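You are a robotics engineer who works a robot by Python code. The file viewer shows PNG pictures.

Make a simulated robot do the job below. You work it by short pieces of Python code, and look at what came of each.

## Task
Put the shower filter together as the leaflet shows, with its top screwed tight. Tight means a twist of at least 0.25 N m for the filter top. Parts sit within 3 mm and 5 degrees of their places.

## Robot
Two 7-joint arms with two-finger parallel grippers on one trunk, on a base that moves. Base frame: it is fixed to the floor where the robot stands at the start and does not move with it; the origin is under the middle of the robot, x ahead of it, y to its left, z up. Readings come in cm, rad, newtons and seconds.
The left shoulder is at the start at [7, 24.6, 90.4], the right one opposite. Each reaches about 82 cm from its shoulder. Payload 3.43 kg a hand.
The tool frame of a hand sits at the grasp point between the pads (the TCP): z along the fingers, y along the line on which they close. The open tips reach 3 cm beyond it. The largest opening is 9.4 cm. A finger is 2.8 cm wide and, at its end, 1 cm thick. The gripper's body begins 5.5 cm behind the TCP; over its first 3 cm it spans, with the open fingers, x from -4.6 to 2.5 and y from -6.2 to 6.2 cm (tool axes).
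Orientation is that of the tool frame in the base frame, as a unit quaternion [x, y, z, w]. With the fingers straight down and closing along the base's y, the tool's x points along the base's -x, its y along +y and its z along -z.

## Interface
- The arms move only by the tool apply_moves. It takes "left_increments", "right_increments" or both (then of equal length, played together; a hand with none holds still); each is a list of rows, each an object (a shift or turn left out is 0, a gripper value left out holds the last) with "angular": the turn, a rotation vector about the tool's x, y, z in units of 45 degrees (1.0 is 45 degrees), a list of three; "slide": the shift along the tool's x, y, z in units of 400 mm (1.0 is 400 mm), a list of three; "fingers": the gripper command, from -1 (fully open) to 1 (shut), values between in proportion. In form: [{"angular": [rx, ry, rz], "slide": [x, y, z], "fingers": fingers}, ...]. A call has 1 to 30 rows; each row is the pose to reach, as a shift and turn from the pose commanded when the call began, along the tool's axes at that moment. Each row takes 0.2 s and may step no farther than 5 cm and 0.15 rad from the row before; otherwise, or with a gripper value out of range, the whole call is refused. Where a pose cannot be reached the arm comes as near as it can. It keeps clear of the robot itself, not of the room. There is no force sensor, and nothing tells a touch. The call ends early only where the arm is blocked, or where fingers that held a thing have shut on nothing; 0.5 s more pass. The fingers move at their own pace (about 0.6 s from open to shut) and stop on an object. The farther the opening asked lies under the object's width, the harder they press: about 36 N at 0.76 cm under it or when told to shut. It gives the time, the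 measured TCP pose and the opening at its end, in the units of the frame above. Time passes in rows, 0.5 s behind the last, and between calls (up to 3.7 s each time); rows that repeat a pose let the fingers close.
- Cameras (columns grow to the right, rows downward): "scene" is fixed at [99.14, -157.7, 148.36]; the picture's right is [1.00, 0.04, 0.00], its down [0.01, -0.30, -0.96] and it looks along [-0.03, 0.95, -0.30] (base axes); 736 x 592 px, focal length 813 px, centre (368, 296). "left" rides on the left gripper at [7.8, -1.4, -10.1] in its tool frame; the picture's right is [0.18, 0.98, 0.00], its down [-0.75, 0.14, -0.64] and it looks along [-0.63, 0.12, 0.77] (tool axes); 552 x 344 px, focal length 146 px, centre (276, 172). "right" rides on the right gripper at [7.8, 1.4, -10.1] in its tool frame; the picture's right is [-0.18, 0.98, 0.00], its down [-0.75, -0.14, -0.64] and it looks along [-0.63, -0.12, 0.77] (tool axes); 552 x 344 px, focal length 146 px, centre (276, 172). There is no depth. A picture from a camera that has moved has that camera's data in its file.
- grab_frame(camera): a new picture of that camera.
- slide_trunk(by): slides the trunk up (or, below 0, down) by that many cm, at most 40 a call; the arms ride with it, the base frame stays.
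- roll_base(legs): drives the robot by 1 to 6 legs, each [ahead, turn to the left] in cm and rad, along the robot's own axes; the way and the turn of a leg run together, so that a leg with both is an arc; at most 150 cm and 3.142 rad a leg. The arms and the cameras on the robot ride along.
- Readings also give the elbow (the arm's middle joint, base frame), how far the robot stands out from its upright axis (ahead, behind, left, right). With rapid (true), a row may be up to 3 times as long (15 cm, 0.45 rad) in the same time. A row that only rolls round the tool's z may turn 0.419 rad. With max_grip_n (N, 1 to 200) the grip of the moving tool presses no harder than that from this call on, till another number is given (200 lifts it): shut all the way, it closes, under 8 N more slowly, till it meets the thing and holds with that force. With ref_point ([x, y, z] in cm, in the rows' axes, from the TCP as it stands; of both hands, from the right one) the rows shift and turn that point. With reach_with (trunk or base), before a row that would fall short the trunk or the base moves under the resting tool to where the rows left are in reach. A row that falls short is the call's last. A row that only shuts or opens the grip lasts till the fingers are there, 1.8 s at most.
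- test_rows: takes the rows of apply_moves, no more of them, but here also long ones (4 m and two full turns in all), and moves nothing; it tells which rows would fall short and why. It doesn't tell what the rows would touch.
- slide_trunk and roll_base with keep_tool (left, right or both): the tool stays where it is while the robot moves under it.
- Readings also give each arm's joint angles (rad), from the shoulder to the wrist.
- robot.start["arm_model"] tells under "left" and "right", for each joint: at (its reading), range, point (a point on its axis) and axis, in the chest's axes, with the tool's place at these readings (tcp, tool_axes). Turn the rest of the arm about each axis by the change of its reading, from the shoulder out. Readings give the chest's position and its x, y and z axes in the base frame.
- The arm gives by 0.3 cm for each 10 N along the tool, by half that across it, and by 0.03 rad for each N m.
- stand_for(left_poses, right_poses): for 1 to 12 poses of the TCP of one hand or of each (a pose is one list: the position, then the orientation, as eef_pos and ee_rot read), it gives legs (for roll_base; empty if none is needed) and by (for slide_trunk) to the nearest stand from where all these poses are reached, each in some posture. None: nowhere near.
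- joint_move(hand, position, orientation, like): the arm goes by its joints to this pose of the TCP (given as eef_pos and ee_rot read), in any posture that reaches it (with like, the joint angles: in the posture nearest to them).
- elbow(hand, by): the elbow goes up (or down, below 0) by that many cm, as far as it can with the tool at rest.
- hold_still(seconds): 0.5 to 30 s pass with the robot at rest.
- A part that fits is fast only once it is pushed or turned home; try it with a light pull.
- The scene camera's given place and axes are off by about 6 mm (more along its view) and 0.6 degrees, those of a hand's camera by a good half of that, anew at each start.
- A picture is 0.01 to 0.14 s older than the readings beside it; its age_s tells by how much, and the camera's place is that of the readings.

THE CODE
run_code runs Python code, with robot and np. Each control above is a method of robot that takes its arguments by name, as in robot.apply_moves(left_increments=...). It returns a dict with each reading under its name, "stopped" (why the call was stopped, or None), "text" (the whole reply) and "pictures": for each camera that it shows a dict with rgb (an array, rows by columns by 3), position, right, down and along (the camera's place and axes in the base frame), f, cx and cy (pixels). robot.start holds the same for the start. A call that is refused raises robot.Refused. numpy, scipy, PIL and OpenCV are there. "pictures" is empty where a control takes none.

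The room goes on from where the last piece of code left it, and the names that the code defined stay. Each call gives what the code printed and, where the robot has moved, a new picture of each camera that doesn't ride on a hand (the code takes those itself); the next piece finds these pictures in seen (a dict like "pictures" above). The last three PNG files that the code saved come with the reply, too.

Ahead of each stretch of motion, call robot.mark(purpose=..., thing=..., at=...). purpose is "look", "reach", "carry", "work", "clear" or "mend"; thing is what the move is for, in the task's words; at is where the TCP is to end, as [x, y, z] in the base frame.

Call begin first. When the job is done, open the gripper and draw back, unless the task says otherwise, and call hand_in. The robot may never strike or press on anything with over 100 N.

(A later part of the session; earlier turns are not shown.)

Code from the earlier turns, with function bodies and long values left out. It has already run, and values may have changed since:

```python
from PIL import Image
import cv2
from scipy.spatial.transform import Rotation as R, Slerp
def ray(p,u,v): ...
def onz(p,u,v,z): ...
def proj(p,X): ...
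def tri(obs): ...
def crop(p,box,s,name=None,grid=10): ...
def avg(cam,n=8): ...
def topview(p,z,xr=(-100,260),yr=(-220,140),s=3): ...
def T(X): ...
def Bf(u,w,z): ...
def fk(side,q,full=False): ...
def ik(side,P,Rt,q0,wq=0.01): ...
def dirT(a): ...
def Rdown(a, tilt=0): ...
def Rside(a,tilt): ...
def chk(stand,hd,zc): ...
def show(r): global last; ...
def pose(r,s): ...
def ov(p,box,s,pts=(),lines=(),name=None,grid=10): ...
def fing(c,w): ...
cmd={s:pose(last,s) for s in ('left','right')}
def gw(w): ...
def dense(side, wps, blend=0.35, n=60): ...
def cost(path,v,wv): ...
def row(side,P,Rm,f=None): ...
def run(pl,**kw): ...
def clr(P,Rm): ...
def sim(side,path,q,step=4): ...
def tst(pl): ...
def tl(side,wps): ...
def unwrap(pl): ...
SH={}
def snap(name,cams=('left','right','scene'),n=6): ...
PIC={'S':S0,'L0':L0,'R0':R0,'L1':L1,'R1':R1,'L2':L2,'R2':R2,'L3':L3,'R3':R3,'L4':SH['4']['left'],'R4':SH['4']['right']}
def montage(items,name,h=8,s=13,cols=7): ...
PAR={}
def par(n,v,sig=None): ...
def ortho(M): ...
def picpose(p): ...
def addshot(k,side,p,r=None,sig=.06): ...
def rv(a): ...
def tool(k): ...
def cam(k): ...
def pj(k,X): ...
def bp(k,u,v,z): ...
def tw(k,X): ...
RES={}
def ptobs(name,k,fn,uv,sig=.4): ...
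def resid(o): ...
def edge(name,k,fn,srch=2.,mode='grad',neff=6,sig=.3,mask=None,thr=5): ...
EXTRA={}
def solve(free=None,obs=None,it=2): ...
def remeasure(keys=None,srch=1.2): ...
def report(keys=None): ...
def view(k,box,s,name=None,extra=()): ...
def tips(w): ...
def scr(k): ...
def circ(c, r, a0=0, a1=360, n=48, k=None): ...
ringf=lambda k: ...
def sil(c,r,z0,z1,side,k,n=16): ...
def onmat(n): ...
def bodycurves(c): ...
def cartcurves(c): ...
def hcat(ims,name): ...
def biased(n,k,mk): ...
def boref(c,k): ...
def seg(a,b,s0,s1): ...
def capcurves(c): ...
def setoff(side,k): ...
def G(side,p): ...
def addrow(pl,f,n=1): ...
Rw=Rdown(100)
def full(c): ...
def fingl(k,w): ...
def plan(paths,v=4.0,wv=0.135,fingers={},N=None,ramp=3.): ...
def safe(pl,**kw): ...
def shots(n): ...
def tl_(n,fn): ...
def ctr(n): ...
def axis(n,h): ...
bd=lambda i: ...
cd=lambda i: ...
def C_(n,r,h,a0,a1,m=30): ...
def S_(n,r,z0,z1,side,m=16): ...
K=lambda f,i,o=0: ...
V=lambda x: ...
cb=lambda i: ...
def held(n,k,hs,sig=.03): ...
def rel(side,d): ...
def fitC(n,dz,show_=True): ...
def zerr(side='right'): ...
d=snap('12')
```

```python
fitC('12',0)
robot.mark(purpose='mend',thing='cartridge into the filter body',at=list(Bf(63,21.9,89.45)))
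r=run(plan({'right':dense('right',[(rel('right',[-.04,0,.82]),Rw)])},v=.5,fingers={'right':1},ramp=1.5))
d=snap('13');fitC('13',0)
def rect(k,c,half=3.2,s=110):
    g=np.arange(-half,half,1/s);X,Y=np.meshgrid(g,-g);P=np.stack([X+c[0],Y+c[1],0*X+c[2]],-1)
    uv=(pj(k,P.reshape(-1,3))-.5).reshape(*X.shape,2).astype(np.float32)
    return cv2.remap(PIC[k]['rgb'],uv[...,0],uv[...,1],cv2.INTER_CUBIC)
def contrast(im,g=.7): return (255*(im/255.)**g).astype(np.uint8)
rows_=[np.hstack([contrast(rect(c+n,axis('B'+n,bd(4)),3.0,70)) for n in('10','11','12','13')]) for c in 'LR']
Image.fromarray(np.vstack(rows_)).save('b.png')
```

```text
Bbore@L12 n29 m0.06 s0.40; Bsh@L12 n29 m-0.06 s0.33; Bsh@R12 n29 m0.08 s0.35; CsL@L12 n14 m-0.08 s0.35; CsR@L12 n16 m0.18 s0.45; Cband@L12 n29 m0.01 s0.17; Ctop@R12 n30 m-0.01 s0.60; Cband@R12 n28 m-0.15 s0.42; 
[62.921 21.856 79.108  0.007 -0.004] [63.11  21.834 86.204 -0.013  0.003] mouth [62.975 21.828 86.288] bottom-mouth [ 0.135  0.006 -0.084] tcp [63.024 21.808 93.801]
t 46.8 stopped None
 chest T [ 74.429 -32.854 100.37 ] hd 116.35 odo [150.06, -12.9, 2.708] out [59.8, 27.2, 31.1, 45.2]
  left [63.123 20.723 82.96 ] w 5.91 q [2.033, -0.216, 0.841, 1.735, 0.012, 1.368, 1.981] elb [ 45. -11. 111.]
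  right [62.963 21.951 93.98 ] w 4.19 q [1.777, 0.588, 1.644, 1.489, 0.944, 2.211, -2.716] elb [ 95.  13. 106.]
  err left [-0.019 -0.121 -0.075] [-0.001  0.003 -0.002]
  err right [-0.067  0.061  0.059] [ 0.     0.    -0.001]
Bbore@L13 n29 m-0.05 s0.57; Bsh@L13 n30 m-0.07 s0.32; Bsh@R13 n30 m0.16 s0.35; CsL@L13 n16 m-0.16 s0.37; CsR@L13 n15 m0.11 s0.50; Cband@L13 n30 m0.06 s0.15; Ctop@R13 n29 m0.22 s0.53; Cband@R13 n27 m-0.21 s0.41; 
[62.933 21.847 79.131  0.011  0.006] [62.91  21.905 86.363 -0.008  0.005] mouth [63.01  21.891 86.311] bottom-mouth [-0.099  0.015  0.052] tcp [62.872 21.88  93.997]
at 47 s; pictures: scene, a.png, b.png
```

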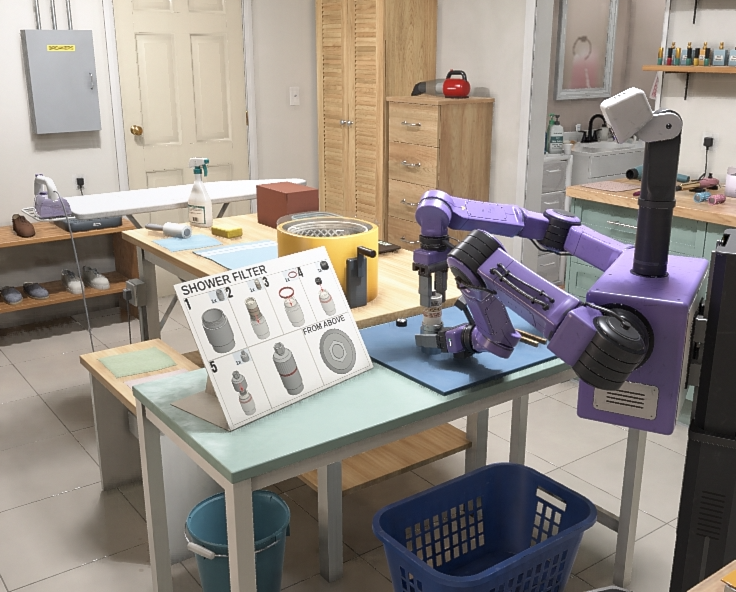

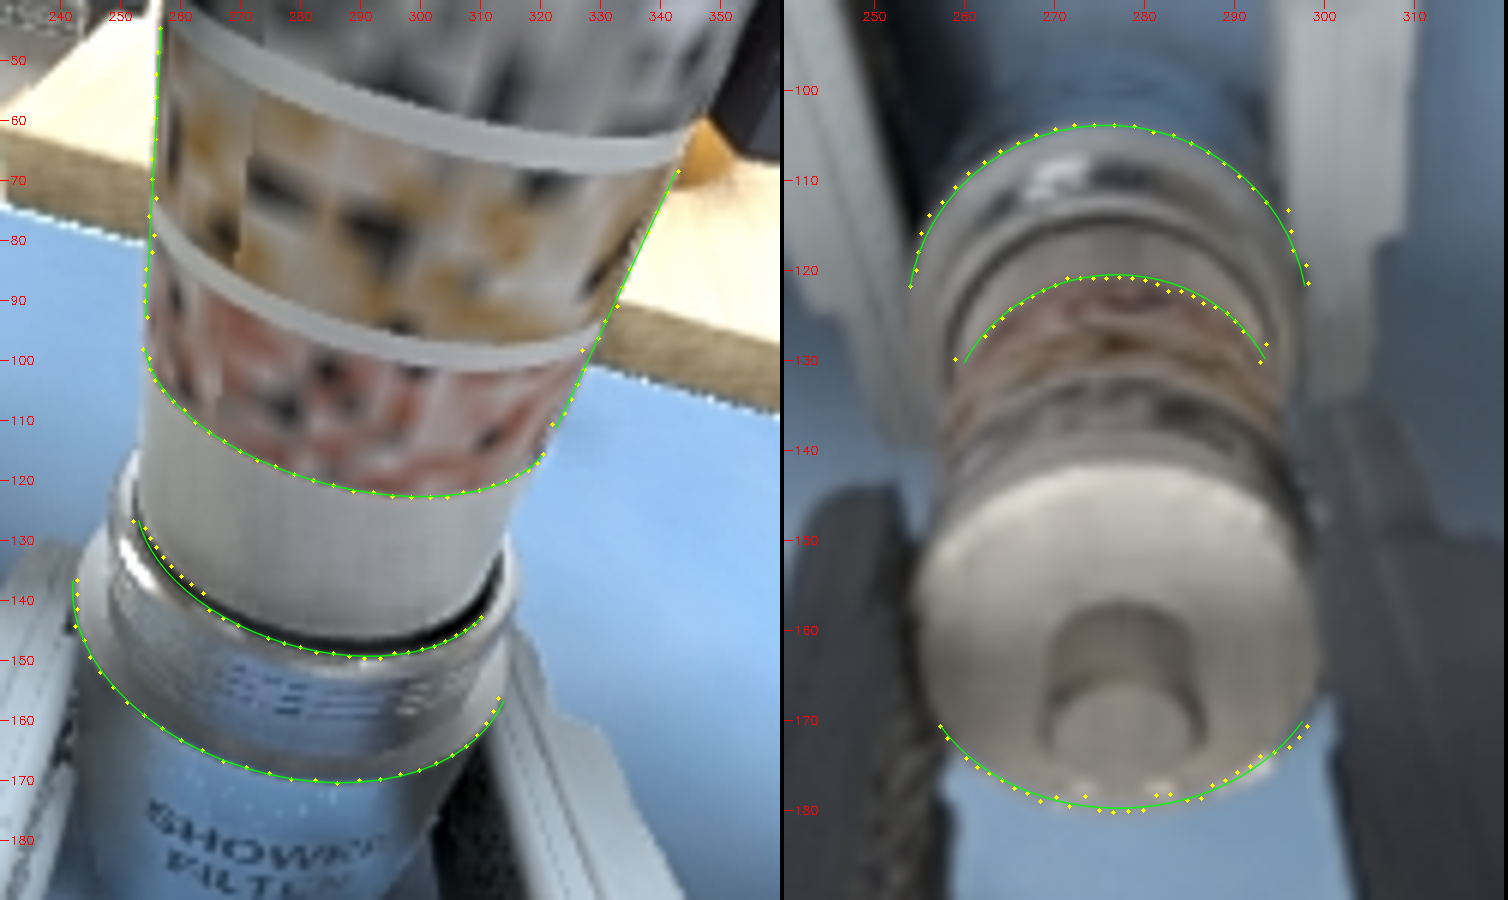

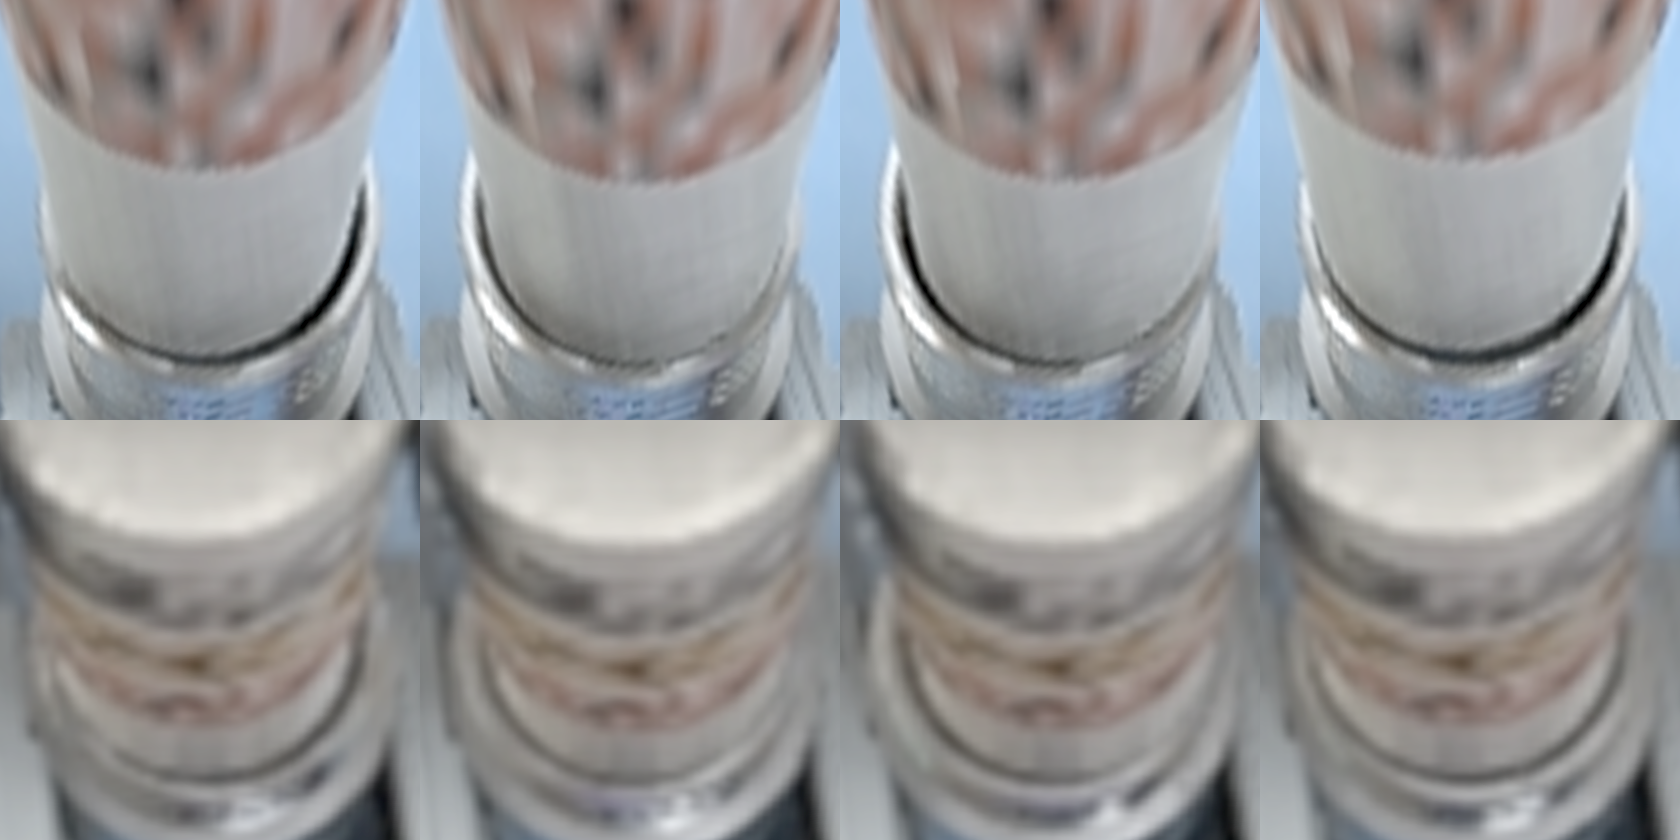

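```python
def steps(side,ds,f=None,azs=None):
    rows=[];P0,R0_=cmd[side]
    for i,d_ in enumerate(ds):
        P=rel(side,d_);Rm=R0_ if azs is None else R.from_euler('z',azs[i],degrees=True).as_matrix()@R0_
        rows.append(row(side,P,Rm,f))
    return {side+'_increments':rows},{side:(P,Rm)}
r=run(steps('right',[(.04,0,-.12),(.07,0,-.22),(.10,0,-.29),(.13,0,-.34),(.15,0,-.38),(.14,0,-.45)],1))
d=snap('14');fitC('14',0)
```

```text
t 48.3 stopped None
 chest T [ 74.428 -32.904 100.38 ] hd 116.35 odo [150.06, -12.9, 2.708] out [59.7, 27.2, 31.1, 45.3]
  left [63.137 20.725 82.96 ] w 5.91 q [2.032, -0.216, 0.841, 1.733, 0.016, 1.365, 1.977] elb [ 45. -11. 111.]
  right [63.112 21.896 93.8  ] w 4.19 q [1.772, 0.595, 1.644, 1.494, 0.946, 2.206, -2.714] elb [ 94.  13. 106.]
  err left [-0.005 -0.12  -0.075] [ 0.002  0.003 -0.002]
  err right [-0.058  0.006  0.329] [-0.002  0.001  0.001]
Bbore@L14 n25 m-0.04 s0.49; Bsh@L14 n30 m-0.08 s0.27; Bsh@R14 n30 m0.16 s0.43; CsL@L14 n14 m-0.09 s0.26; CsR@L14 n16 m0.11 s0.40; Cband@L14 n30 m0.02 s0.26; Ctop@R14 n29 m0.03 s0.53; Cband@R14 n28 m-0.26 s0.35; 
[62.943 21.877 79.117  0.007  0.002] [63.074 21.858 86.226 -0.008  0.006] mouth [62.991 21.889 86.298] bottom-mouth [ 0.082 -0.031 -0.071] tcp [63.045 21.868 93.801]
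at 48 s; pictures: scene, a.png
```

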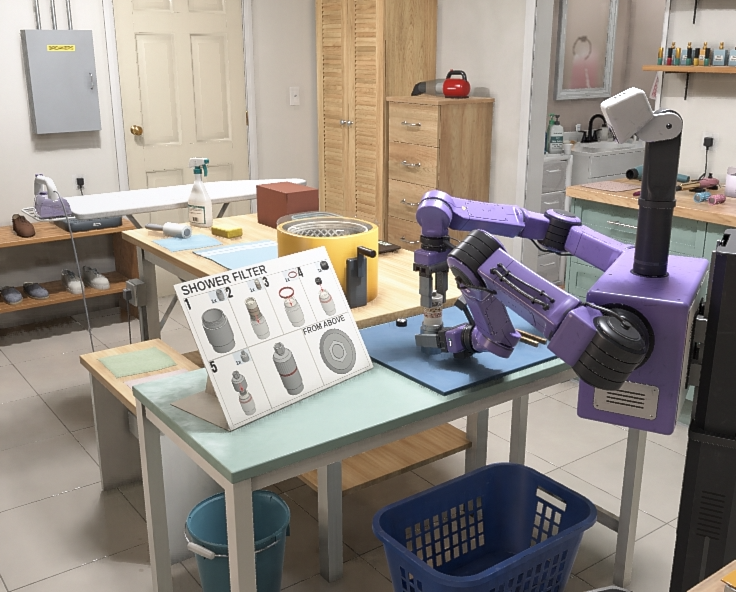

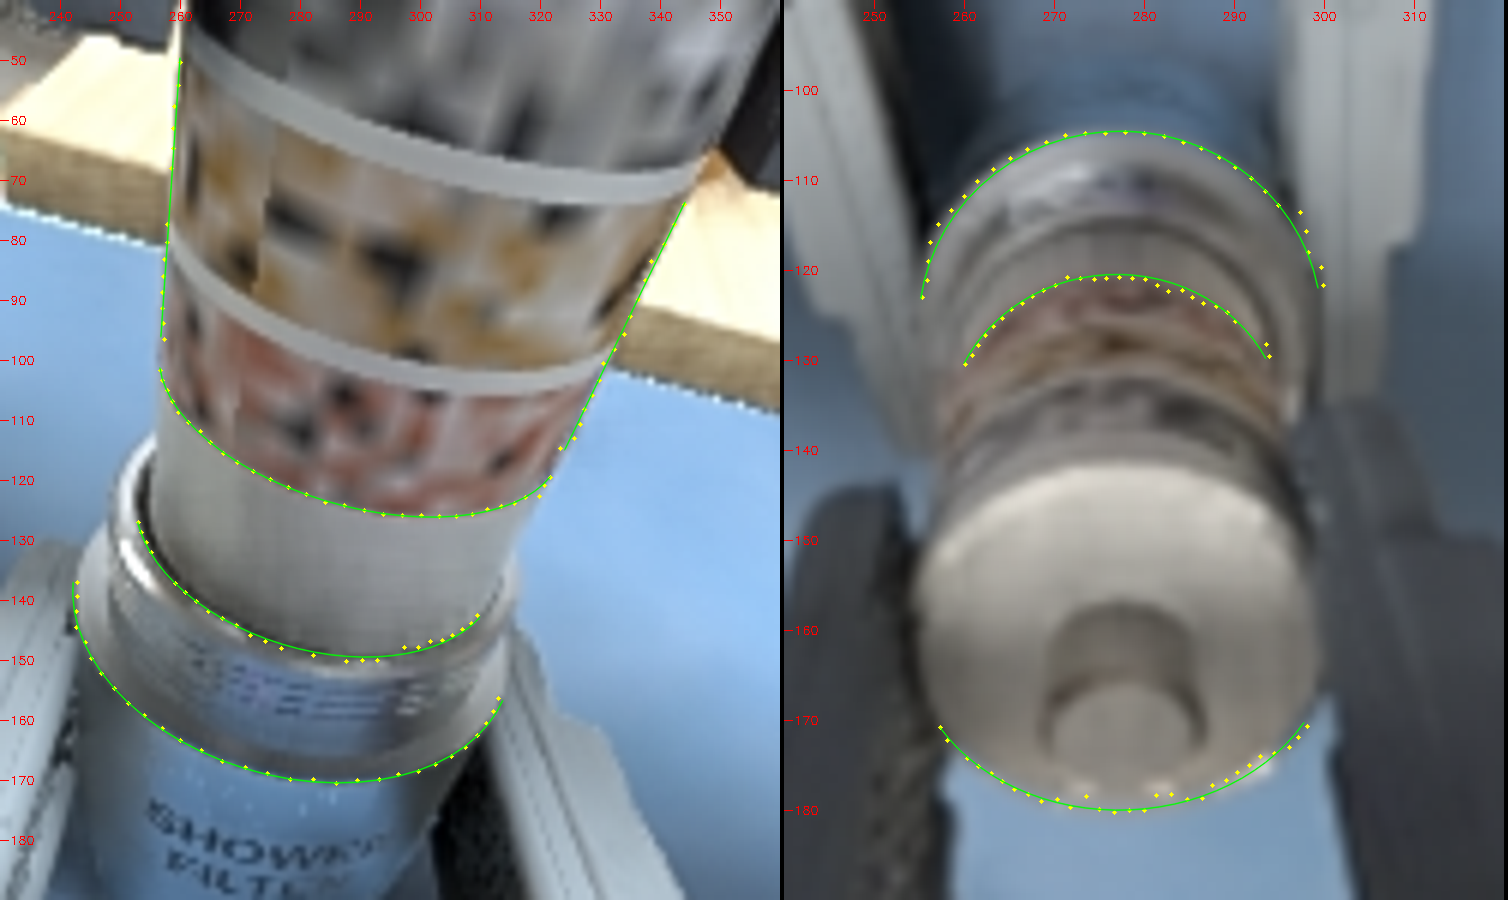

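```python
r=run(steps('right',[(-.04,.01,.10),(-.08,.02,.14),(-.11,.03,.14),(-.14,.03,.14)],1))
d=snap('15');fitC('15',0)
```

```text
t 49.1 stopped None
 chest T [ 74.431 -32.868 100.37 ] hd 116.34 odo [150.06, -12.9, 2.708] out [59.8, 27.2, 31.1, 45.3]
  left [63.129 20.731 82.96 ] w 5.91 q [2.033, -0.216, 0.841, 1.735, 0.014, 1.367, 1.979] elb [ 45. -11. 111.]
  right [63.046 21.91  93.55 ] w 4.19 q [1.768, 0.595, 1.644, 1.496, 0.946, 2.204, -2.712] elb [ 95.  13. 106.]
  err left [-0.013 -0.113 -0.075] [-0.001  0.003 -0.002]
  err right [ 0.016 -0.01  -0.061] [-0.002  0.001  0.001]
Bbore@L15 n12 m-0.05 s0.21; Bsh@L15 n30 m-0.02 s0.31; Bsh@R15 n30 m0.10 s0.37; CsL@L15 n13 m-0.09 s0.34; CsR@L15 n13 m0.14 s0.48; Cband@L15 n30 m0.02 s0.18; Ctop@R15 n29 m0.09 s0.51; Cband@R15 n28 m-0.27 s0.44; 
[62.946 21.883 79.123  0.005  0.007] [63.023 21.903 86.03  -0.008  0.006] mouth [62.982 21.931 86.304] bottom-mouth [ 0.041 -0.028 -0.274] tcp [62.986 21.912 93.623]
at 49 s; pictures: scene, a.png
```

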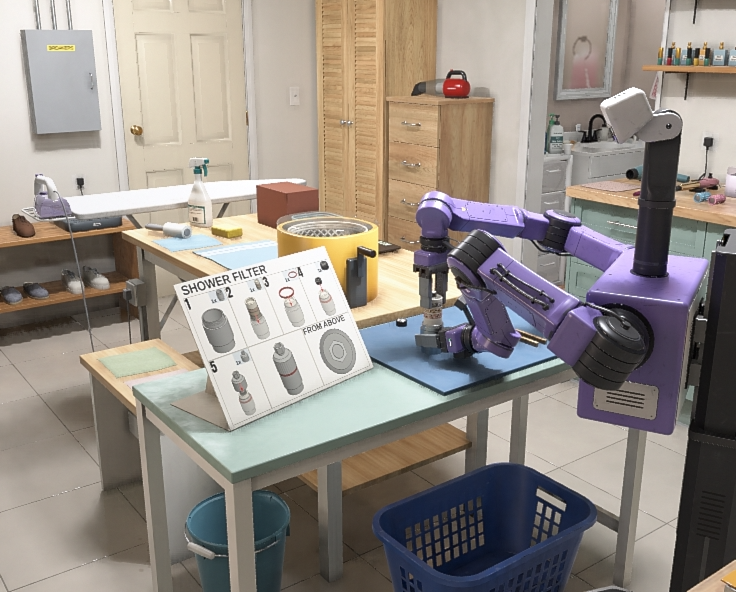

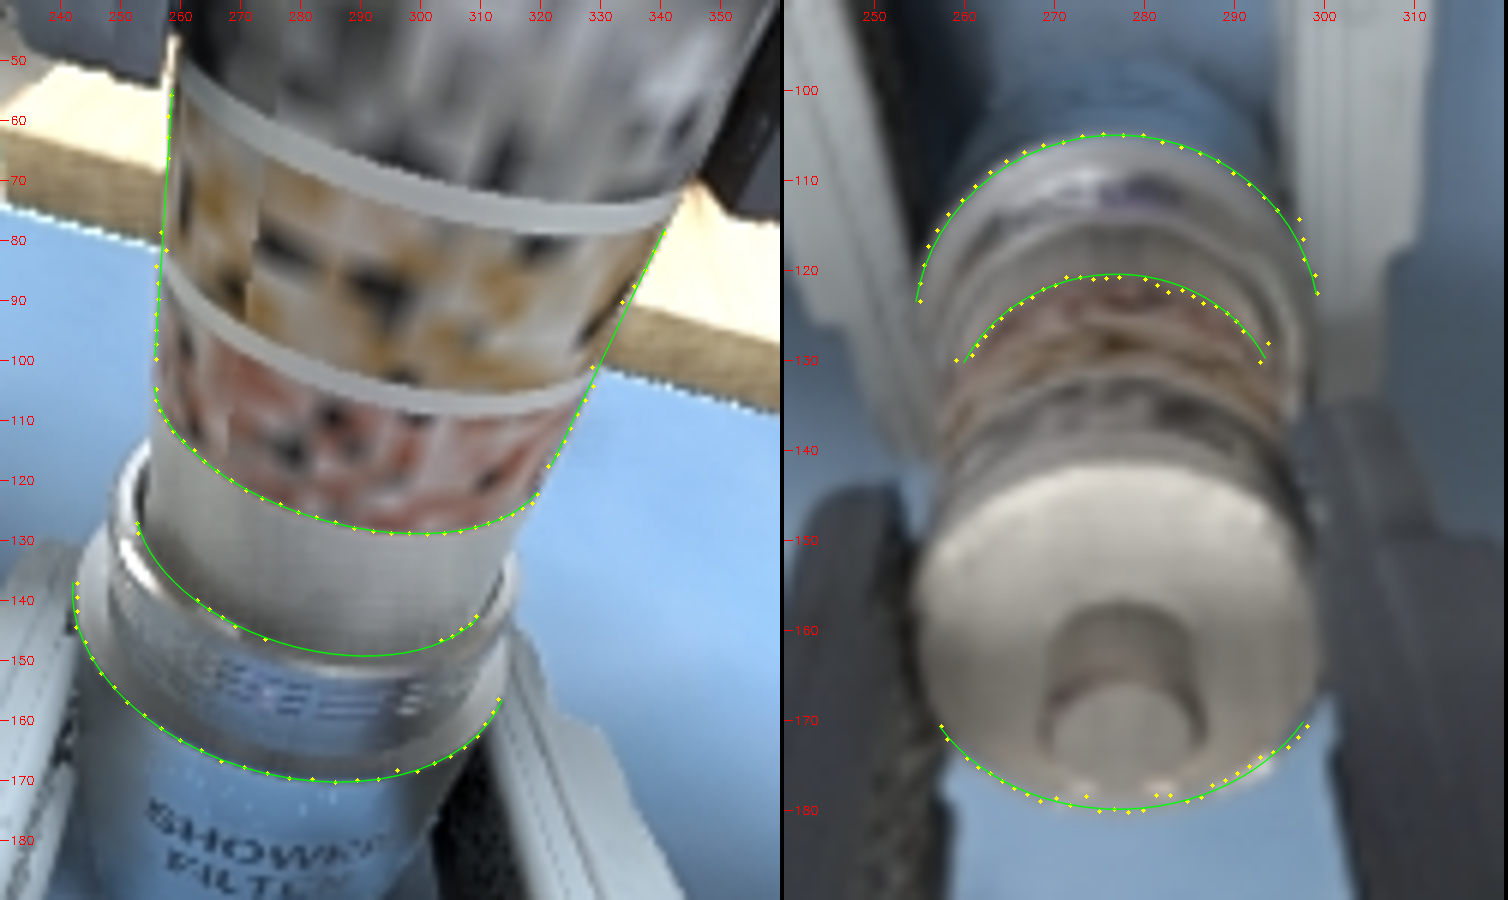

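```python
robot.mark(purpose='carry',thing='cartridge into the filter body',at=list(Bf(63,21.9,89.45)))
r=run(plan({'right':dense('right',[(rel('right',[0,0,-.8]),Rw)])},v=.4,fingers={'right':1},ramp=1.5))
if zerr()<.25:
    r=run(plan({'right':dense('right',[(rel('right',[0,0,-3.35]),Rw)])},v=.8,fingers={'right':1},ramp=2))
d=snap('16');hcat([crop(d['left'],(220,40,360,190),6),crop(d['right'],(235,90,320,190),9)],'a.png');print(T(cmd['right'][0]))
```

```text
t 50.3 stopped None
 chest T [ 74.439 -32.874 100.37 ] hd 116.34 odo [150.06, -12.9, 2.708] out [59.8, 27.2, 31.1, 45.4]
  left [63.129 20.731 82.96 ] w 5.91 q [2.032, -0.215, 0.841, 1.735, 0.012, 1.367, 1.981] elb [ 45. -11. 111.]
  right [62.935 21.947 92.8  ] w 4.19 q [1.754, 0.595, 1.644, 1.501, 0.944, 2.189, -2.7] elb [ 95.  13. 105.]
  err left [-0.013 -0.113 -0.075] [ 0.     0.004 -0.003]
  err right [-0.095  0.027 -0.011] [0.    0.    0.001]
t 51.8 stopped None
 chest T [ 74.542 -32.905 100.41 ] hd 116.35 odo [150.06, -12.9, 2.708] out [59.9, 27.2, 31.1, 45.8]
  left [63.123 20.723 82.96 ] w 5.91 q [2.033, -0.215, 0.843, 1.735, 0.014, 1.365, 1.979] elb [ 45. -11. 111.]
  right [62.82  21.899 89.56 ] w 4.19 q [1.672, 0.613, 1.665, 1.534, 0.915, 2.138, -2.662] elb [ 95.  13. 103.]
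  err left [-0.019 -0.121 -0.075] [ 0.     0.004 -0.003]
  err right [-0.21  -0.021  0.099] [-0.002  0.007 -0.001]
[63.03  21.92  89.461]
at 52 s; pictures: scene, a.png
```

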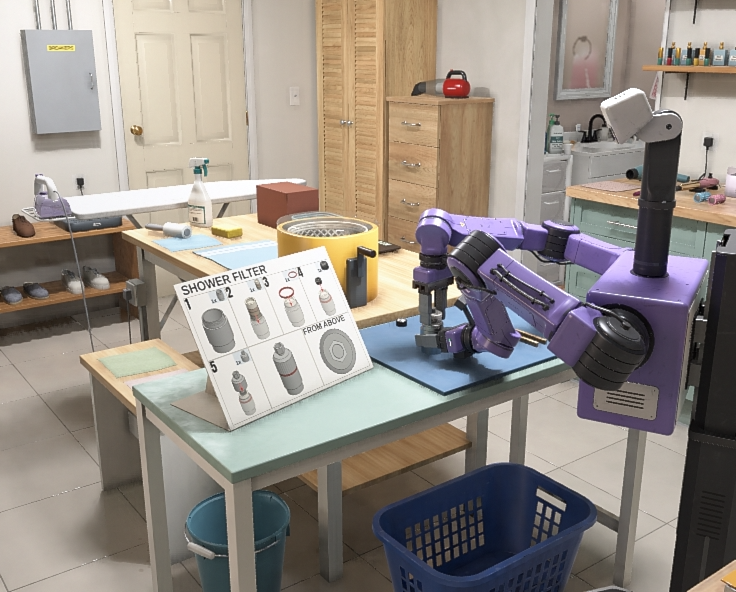

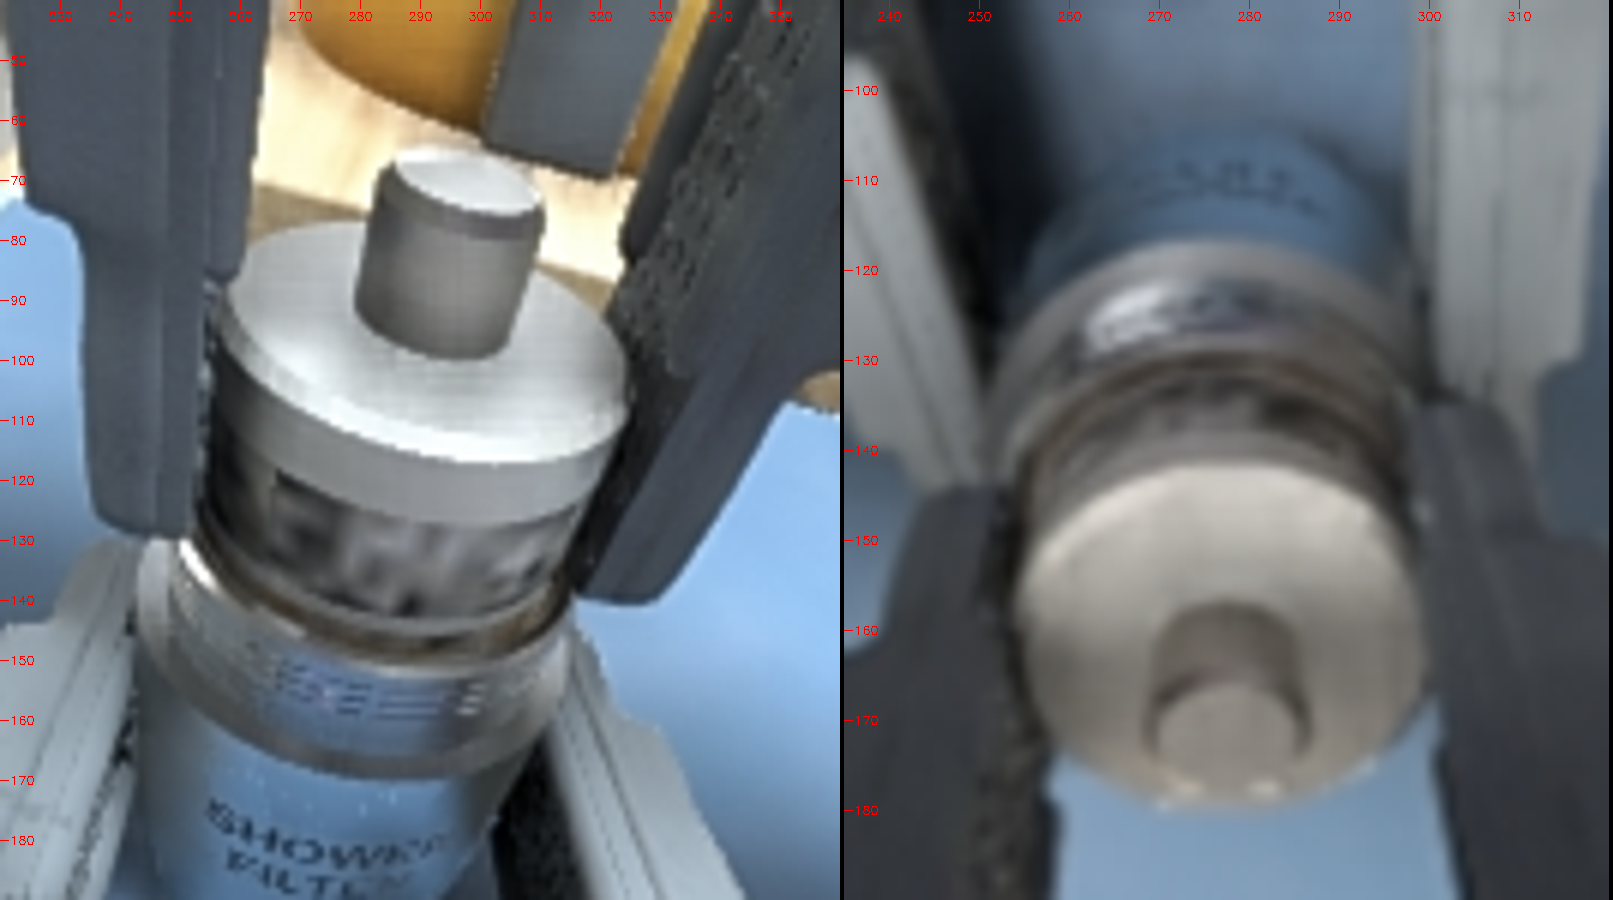

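```python
robot.mark(purpose='clear',thing='cartridge',at=list(rel('right',[0,0,.6])))
r=run(steps('right',[(0,0,0),(0,0,.3),(0,0,.6)],gw(5.2)))
d=snap('17');hcat([crop(d['left'],(220,40,360,190),6),crop(d['right'],(235,90,320,190),9)],'a.png')
```

```text
t 53.0 stopped None
 chest T [ 74.54  -32.891 100.41 ] hd 116.34 odo [150.06, -12.9, 2.708] out [59.8, 27.2, 31.1, 45.7]
  left [63.124 20.709 82.95 ] w 5.91 q [2.033, -0.215, 0.843, 1.737, 0.014, 1.367, 1.981] elb [ 45. -11. 111.]
  right [63.054 21.84  90.1  ] w 5.19 q [1.688, 0.609, 1.66, 1.532, 0.918, 2.149, -2.667] elb [ 95.  13. 104.]
  err left [-0.018 -0.135 -0.085] [ 0.001  0.004 -0.005]
  err right [ 0.024 -0.08   0.039] [0.001 0.002 0.001]
at 53 s; pictures: scene, a.png
```

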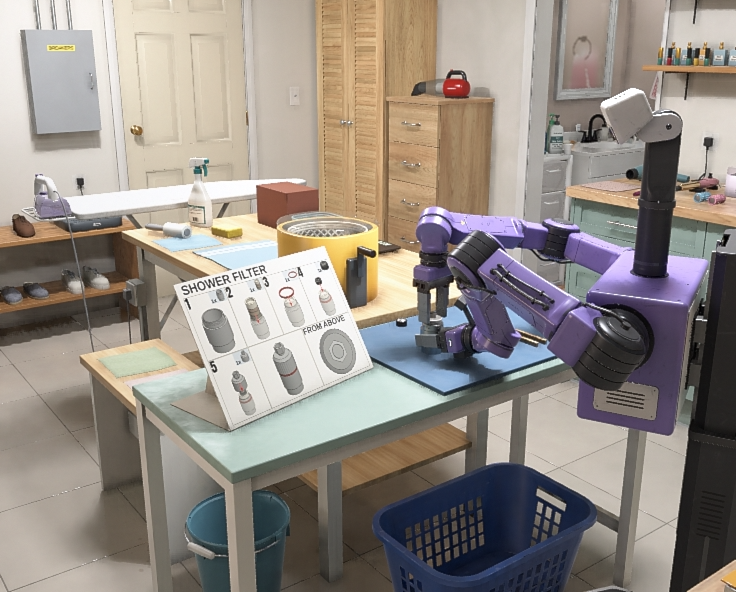

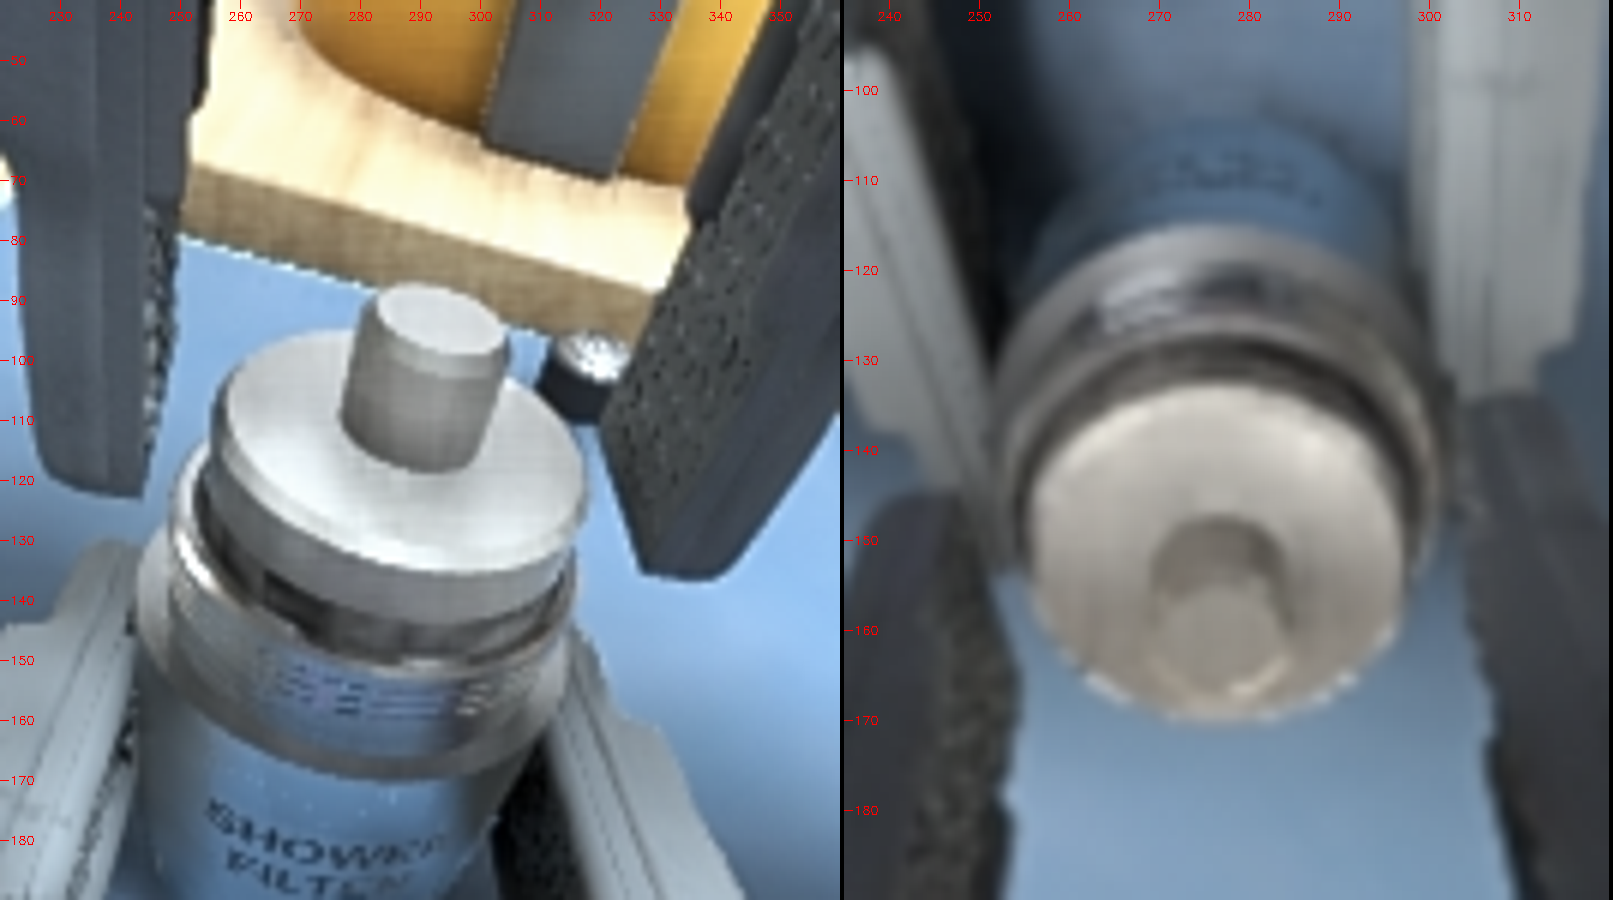

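```python
def fitTop(n,h0):
    shots(n);L,Rr='L'+n,'R'+n;Bn,Cn='B'+n,'C'+n
    par(Bn,PAR['B'],[.15,.15,.04,.01,.015]);par(Cn,np.r_[axis('B',bd(4)+h0),0,0],[.05,.05,.5,.01,.01])
    PAR['sh_'+L]=PAR['sh_L9'].copy()
    if 'sp' not in PAR: par('sp',[.74,1.35,.66,2.05],[.03,.3,.1,.1])
    sp=lambda i:PAR['sp'][i]
    edge('Bsh',L,C_(Bn,K(bd,2),K(bd,5),-75,75),2);edge('Bsh',Rr,C_(Bn,K(bd,2),K(bd,5),-65,65),2)
    edge('spb',L,C_(Cn,K(sp,0),V(0),-80,80),3,neff=4);edge('spL',L,S_(Cn,K(sp,0),.1,1,-1),2,neff=2);edge('spR',L,S_(Cn,K(sp,0),.1,1,1),2,neff=2);edge('spt',L,C_(Cn,K(sp,2),K(sp,1),100,260),3,neff=3)
    edge('far1',L,C_(Cn,K(sp,3),V(-.03),75,125),3,neff=2);edge('far2',L,C_(Cn,K(sp,3),V(-.03),215,285),3,neff=2)
    edge('Ctop',Rr,C_(Cn,K(cd,0,-.03),V(-.05),100,260),2,neff=4);edge('spb',Rr,C_(Cn,K(sp,0),V(0),-80,80),2,neff=3)
    keys=[k for k in RES if k.split('@')[1] in(L,Rr)];fr=[Bn,Cn,'sh_'+L,'sh_'+Rr,'sp']
    solve(fr,keys,1);remeasure(keys,1.5);sd=solve(fr,keys);report(keys)
    print('top-mouth',axis(Cn,0)-axis(Bn,bd(4)),'top',PAR[Cn],'sp',PAR['sp'],'tcp',tool(Rr)[0])
    hcat([view(L,(230,40,360,190),6),view(Rr,(240,90,320,190),9)],'a.png')
    for k in keys: del RES[k]
fitTop('17',1.08)
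src=np.float32([[173.3,285.4],[324.2,245.6],[373.1,367.7],[230,431]])-.5;dst=np.float32([[0,0],[1600,0],[1600,1150],[0,1150]])
Sall=np.mean([PIC[k]['rgb'].astype(float) for k in('S','S5','S6','S9','S10','S11')],0).astype(np.float32)
lf=cv2.warpPerspective(Sall,cv2.getPerspectiveTransform(src,dst),(1600,1150),flags=cv2.INTER_LANCZOS4)
Image.fromarray(np.clip((lf-60)*255/195,0,255).astype(np.uint8)).save('b.png')
```

```text
Bsh@L17 n30 m-0.03 s0.39; Bsh@R17 n29 m0.05 s0.27; spb@L17 n30 m0.07 s0.12; spL@L17 n16 m-0.04 s0.11; spR@L17 n16 m0.06 s0.10; spt@L17 n29 m-0.03 s0.26; far1@L17 n30 m-0.10 s0.32; far2@L17 n30 m0.13 s0.33; Ctop@R17 n30 m0.04 s0.64; spb@R17 n30 m-0.15 s0.12; 
top-mouth [0.009 0.051 1.201] top [63.005 21.928 87.49   0.007 -0.005] sp [0.782 1.189 0.668 2.   ] tcp [62.957 21.864 90.144]
at 53 s; pictures: a.png, b.png
```

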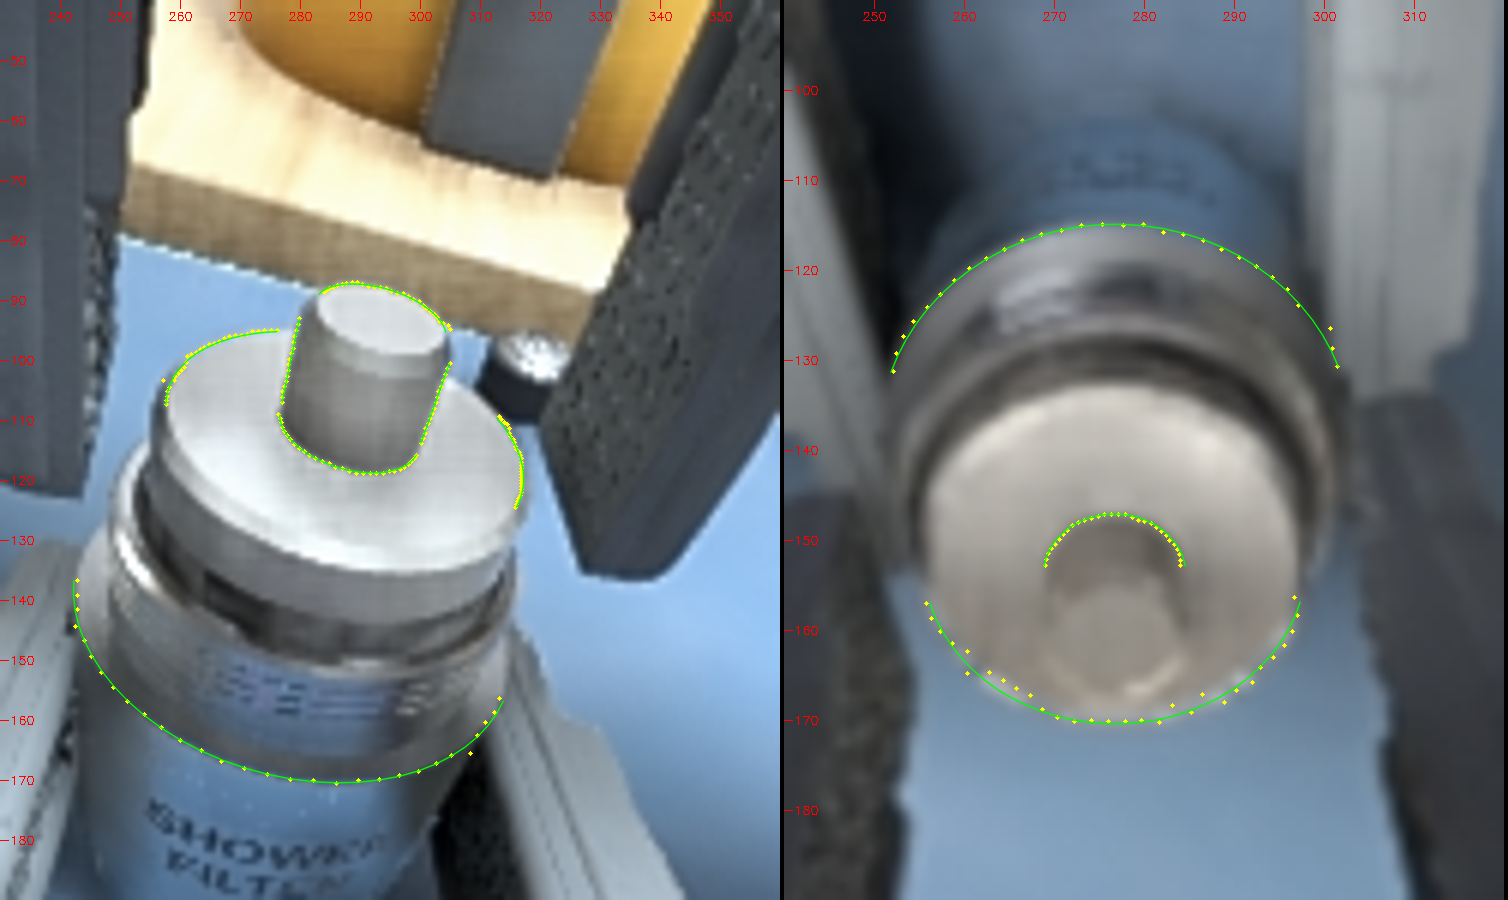

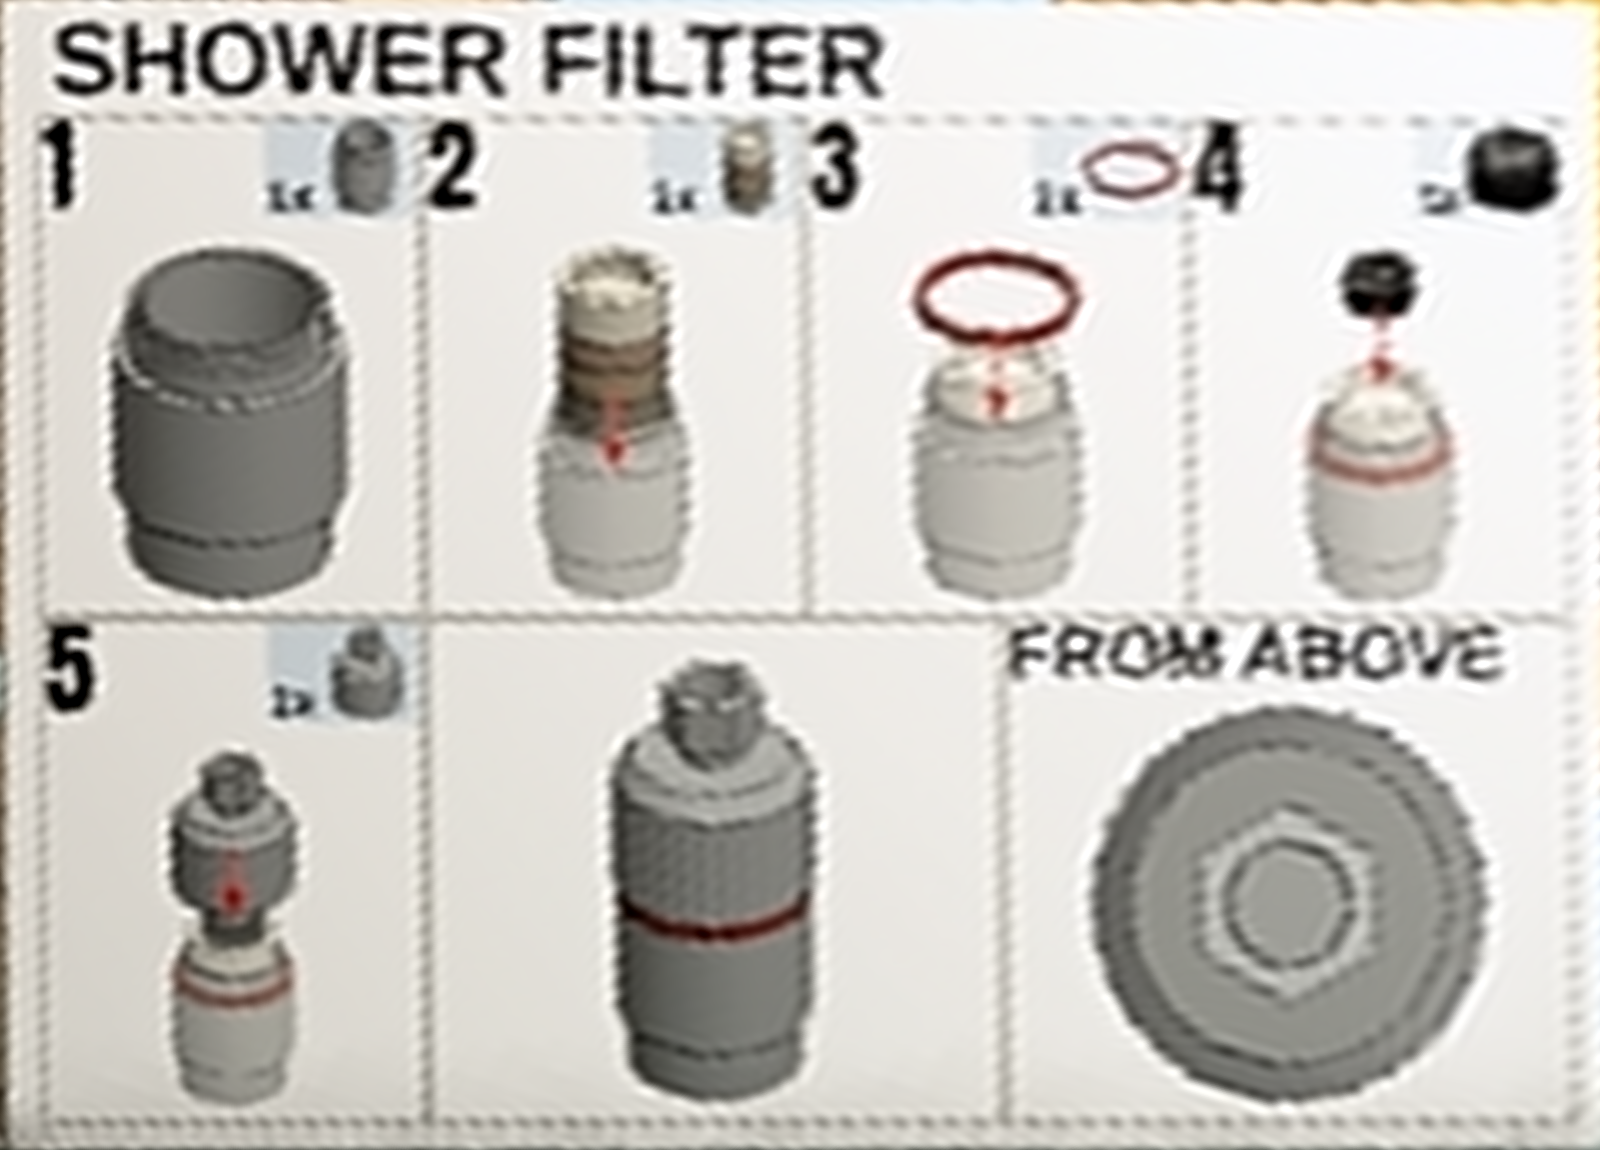

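```python
AX=np.array([63.02,21.92])
def at(z,xy=None): return Bf(*(AX if xy is None else xy),z)
def seq(side,items):
    rows=[row(side,P,Rm,f) for P,Rm,f in items];return unwrap(({side+'_increments':rows},{side:items[-1][:2]}))
robot.mark(purpose='work',thing='cartridge: press it home',at=list(at(89.75)))
r=run(seq('right',[(at(90.7),Rw,gw(5.2)),(at(91.0),Rw,gw(5.2)),(at(91.0),Rw,gw(2.3)),(at(90.6),Rw,gw(2.3)),(at(90.15),Rw,gw(2.3)),(at(89.75),Rw,gw(2.3))]))
d=snap('18');hcat([crop(SH['17']['left'],(235,70,335,180),8),crop(d['left'],(235,70,335,180),8)],'a.png')
```

```text
t 55.1 stopped None
 chest T [ 74.57  -32.902 100.36 ] hd 116.34 odo [150.06, -12.9, 2.708] out [59.7, 27.2, 31.1, 45.6]
  left [63.112 20.693 82.94 ] w 5.9 q [2.03, -0.215, 0.841, 1.733, 0.014, 1.365, 1.983] elb [ 45. -11. 111.]
  right [62.948 21.771 90.58 ] w 2.28 q [1.698, 0.606, 1.656, 1.527, 0.923, 2.149, -2.669] elb [ 95.  13. 104.]
  err left [-0.03  -0.151 -0.095] [-0.     0.002 -0.007]
  err right [-0.072 -0.149  0.83 ] [ 0.001 -0.003  0.001]
at 55 s; pictures: scene, a.png
```

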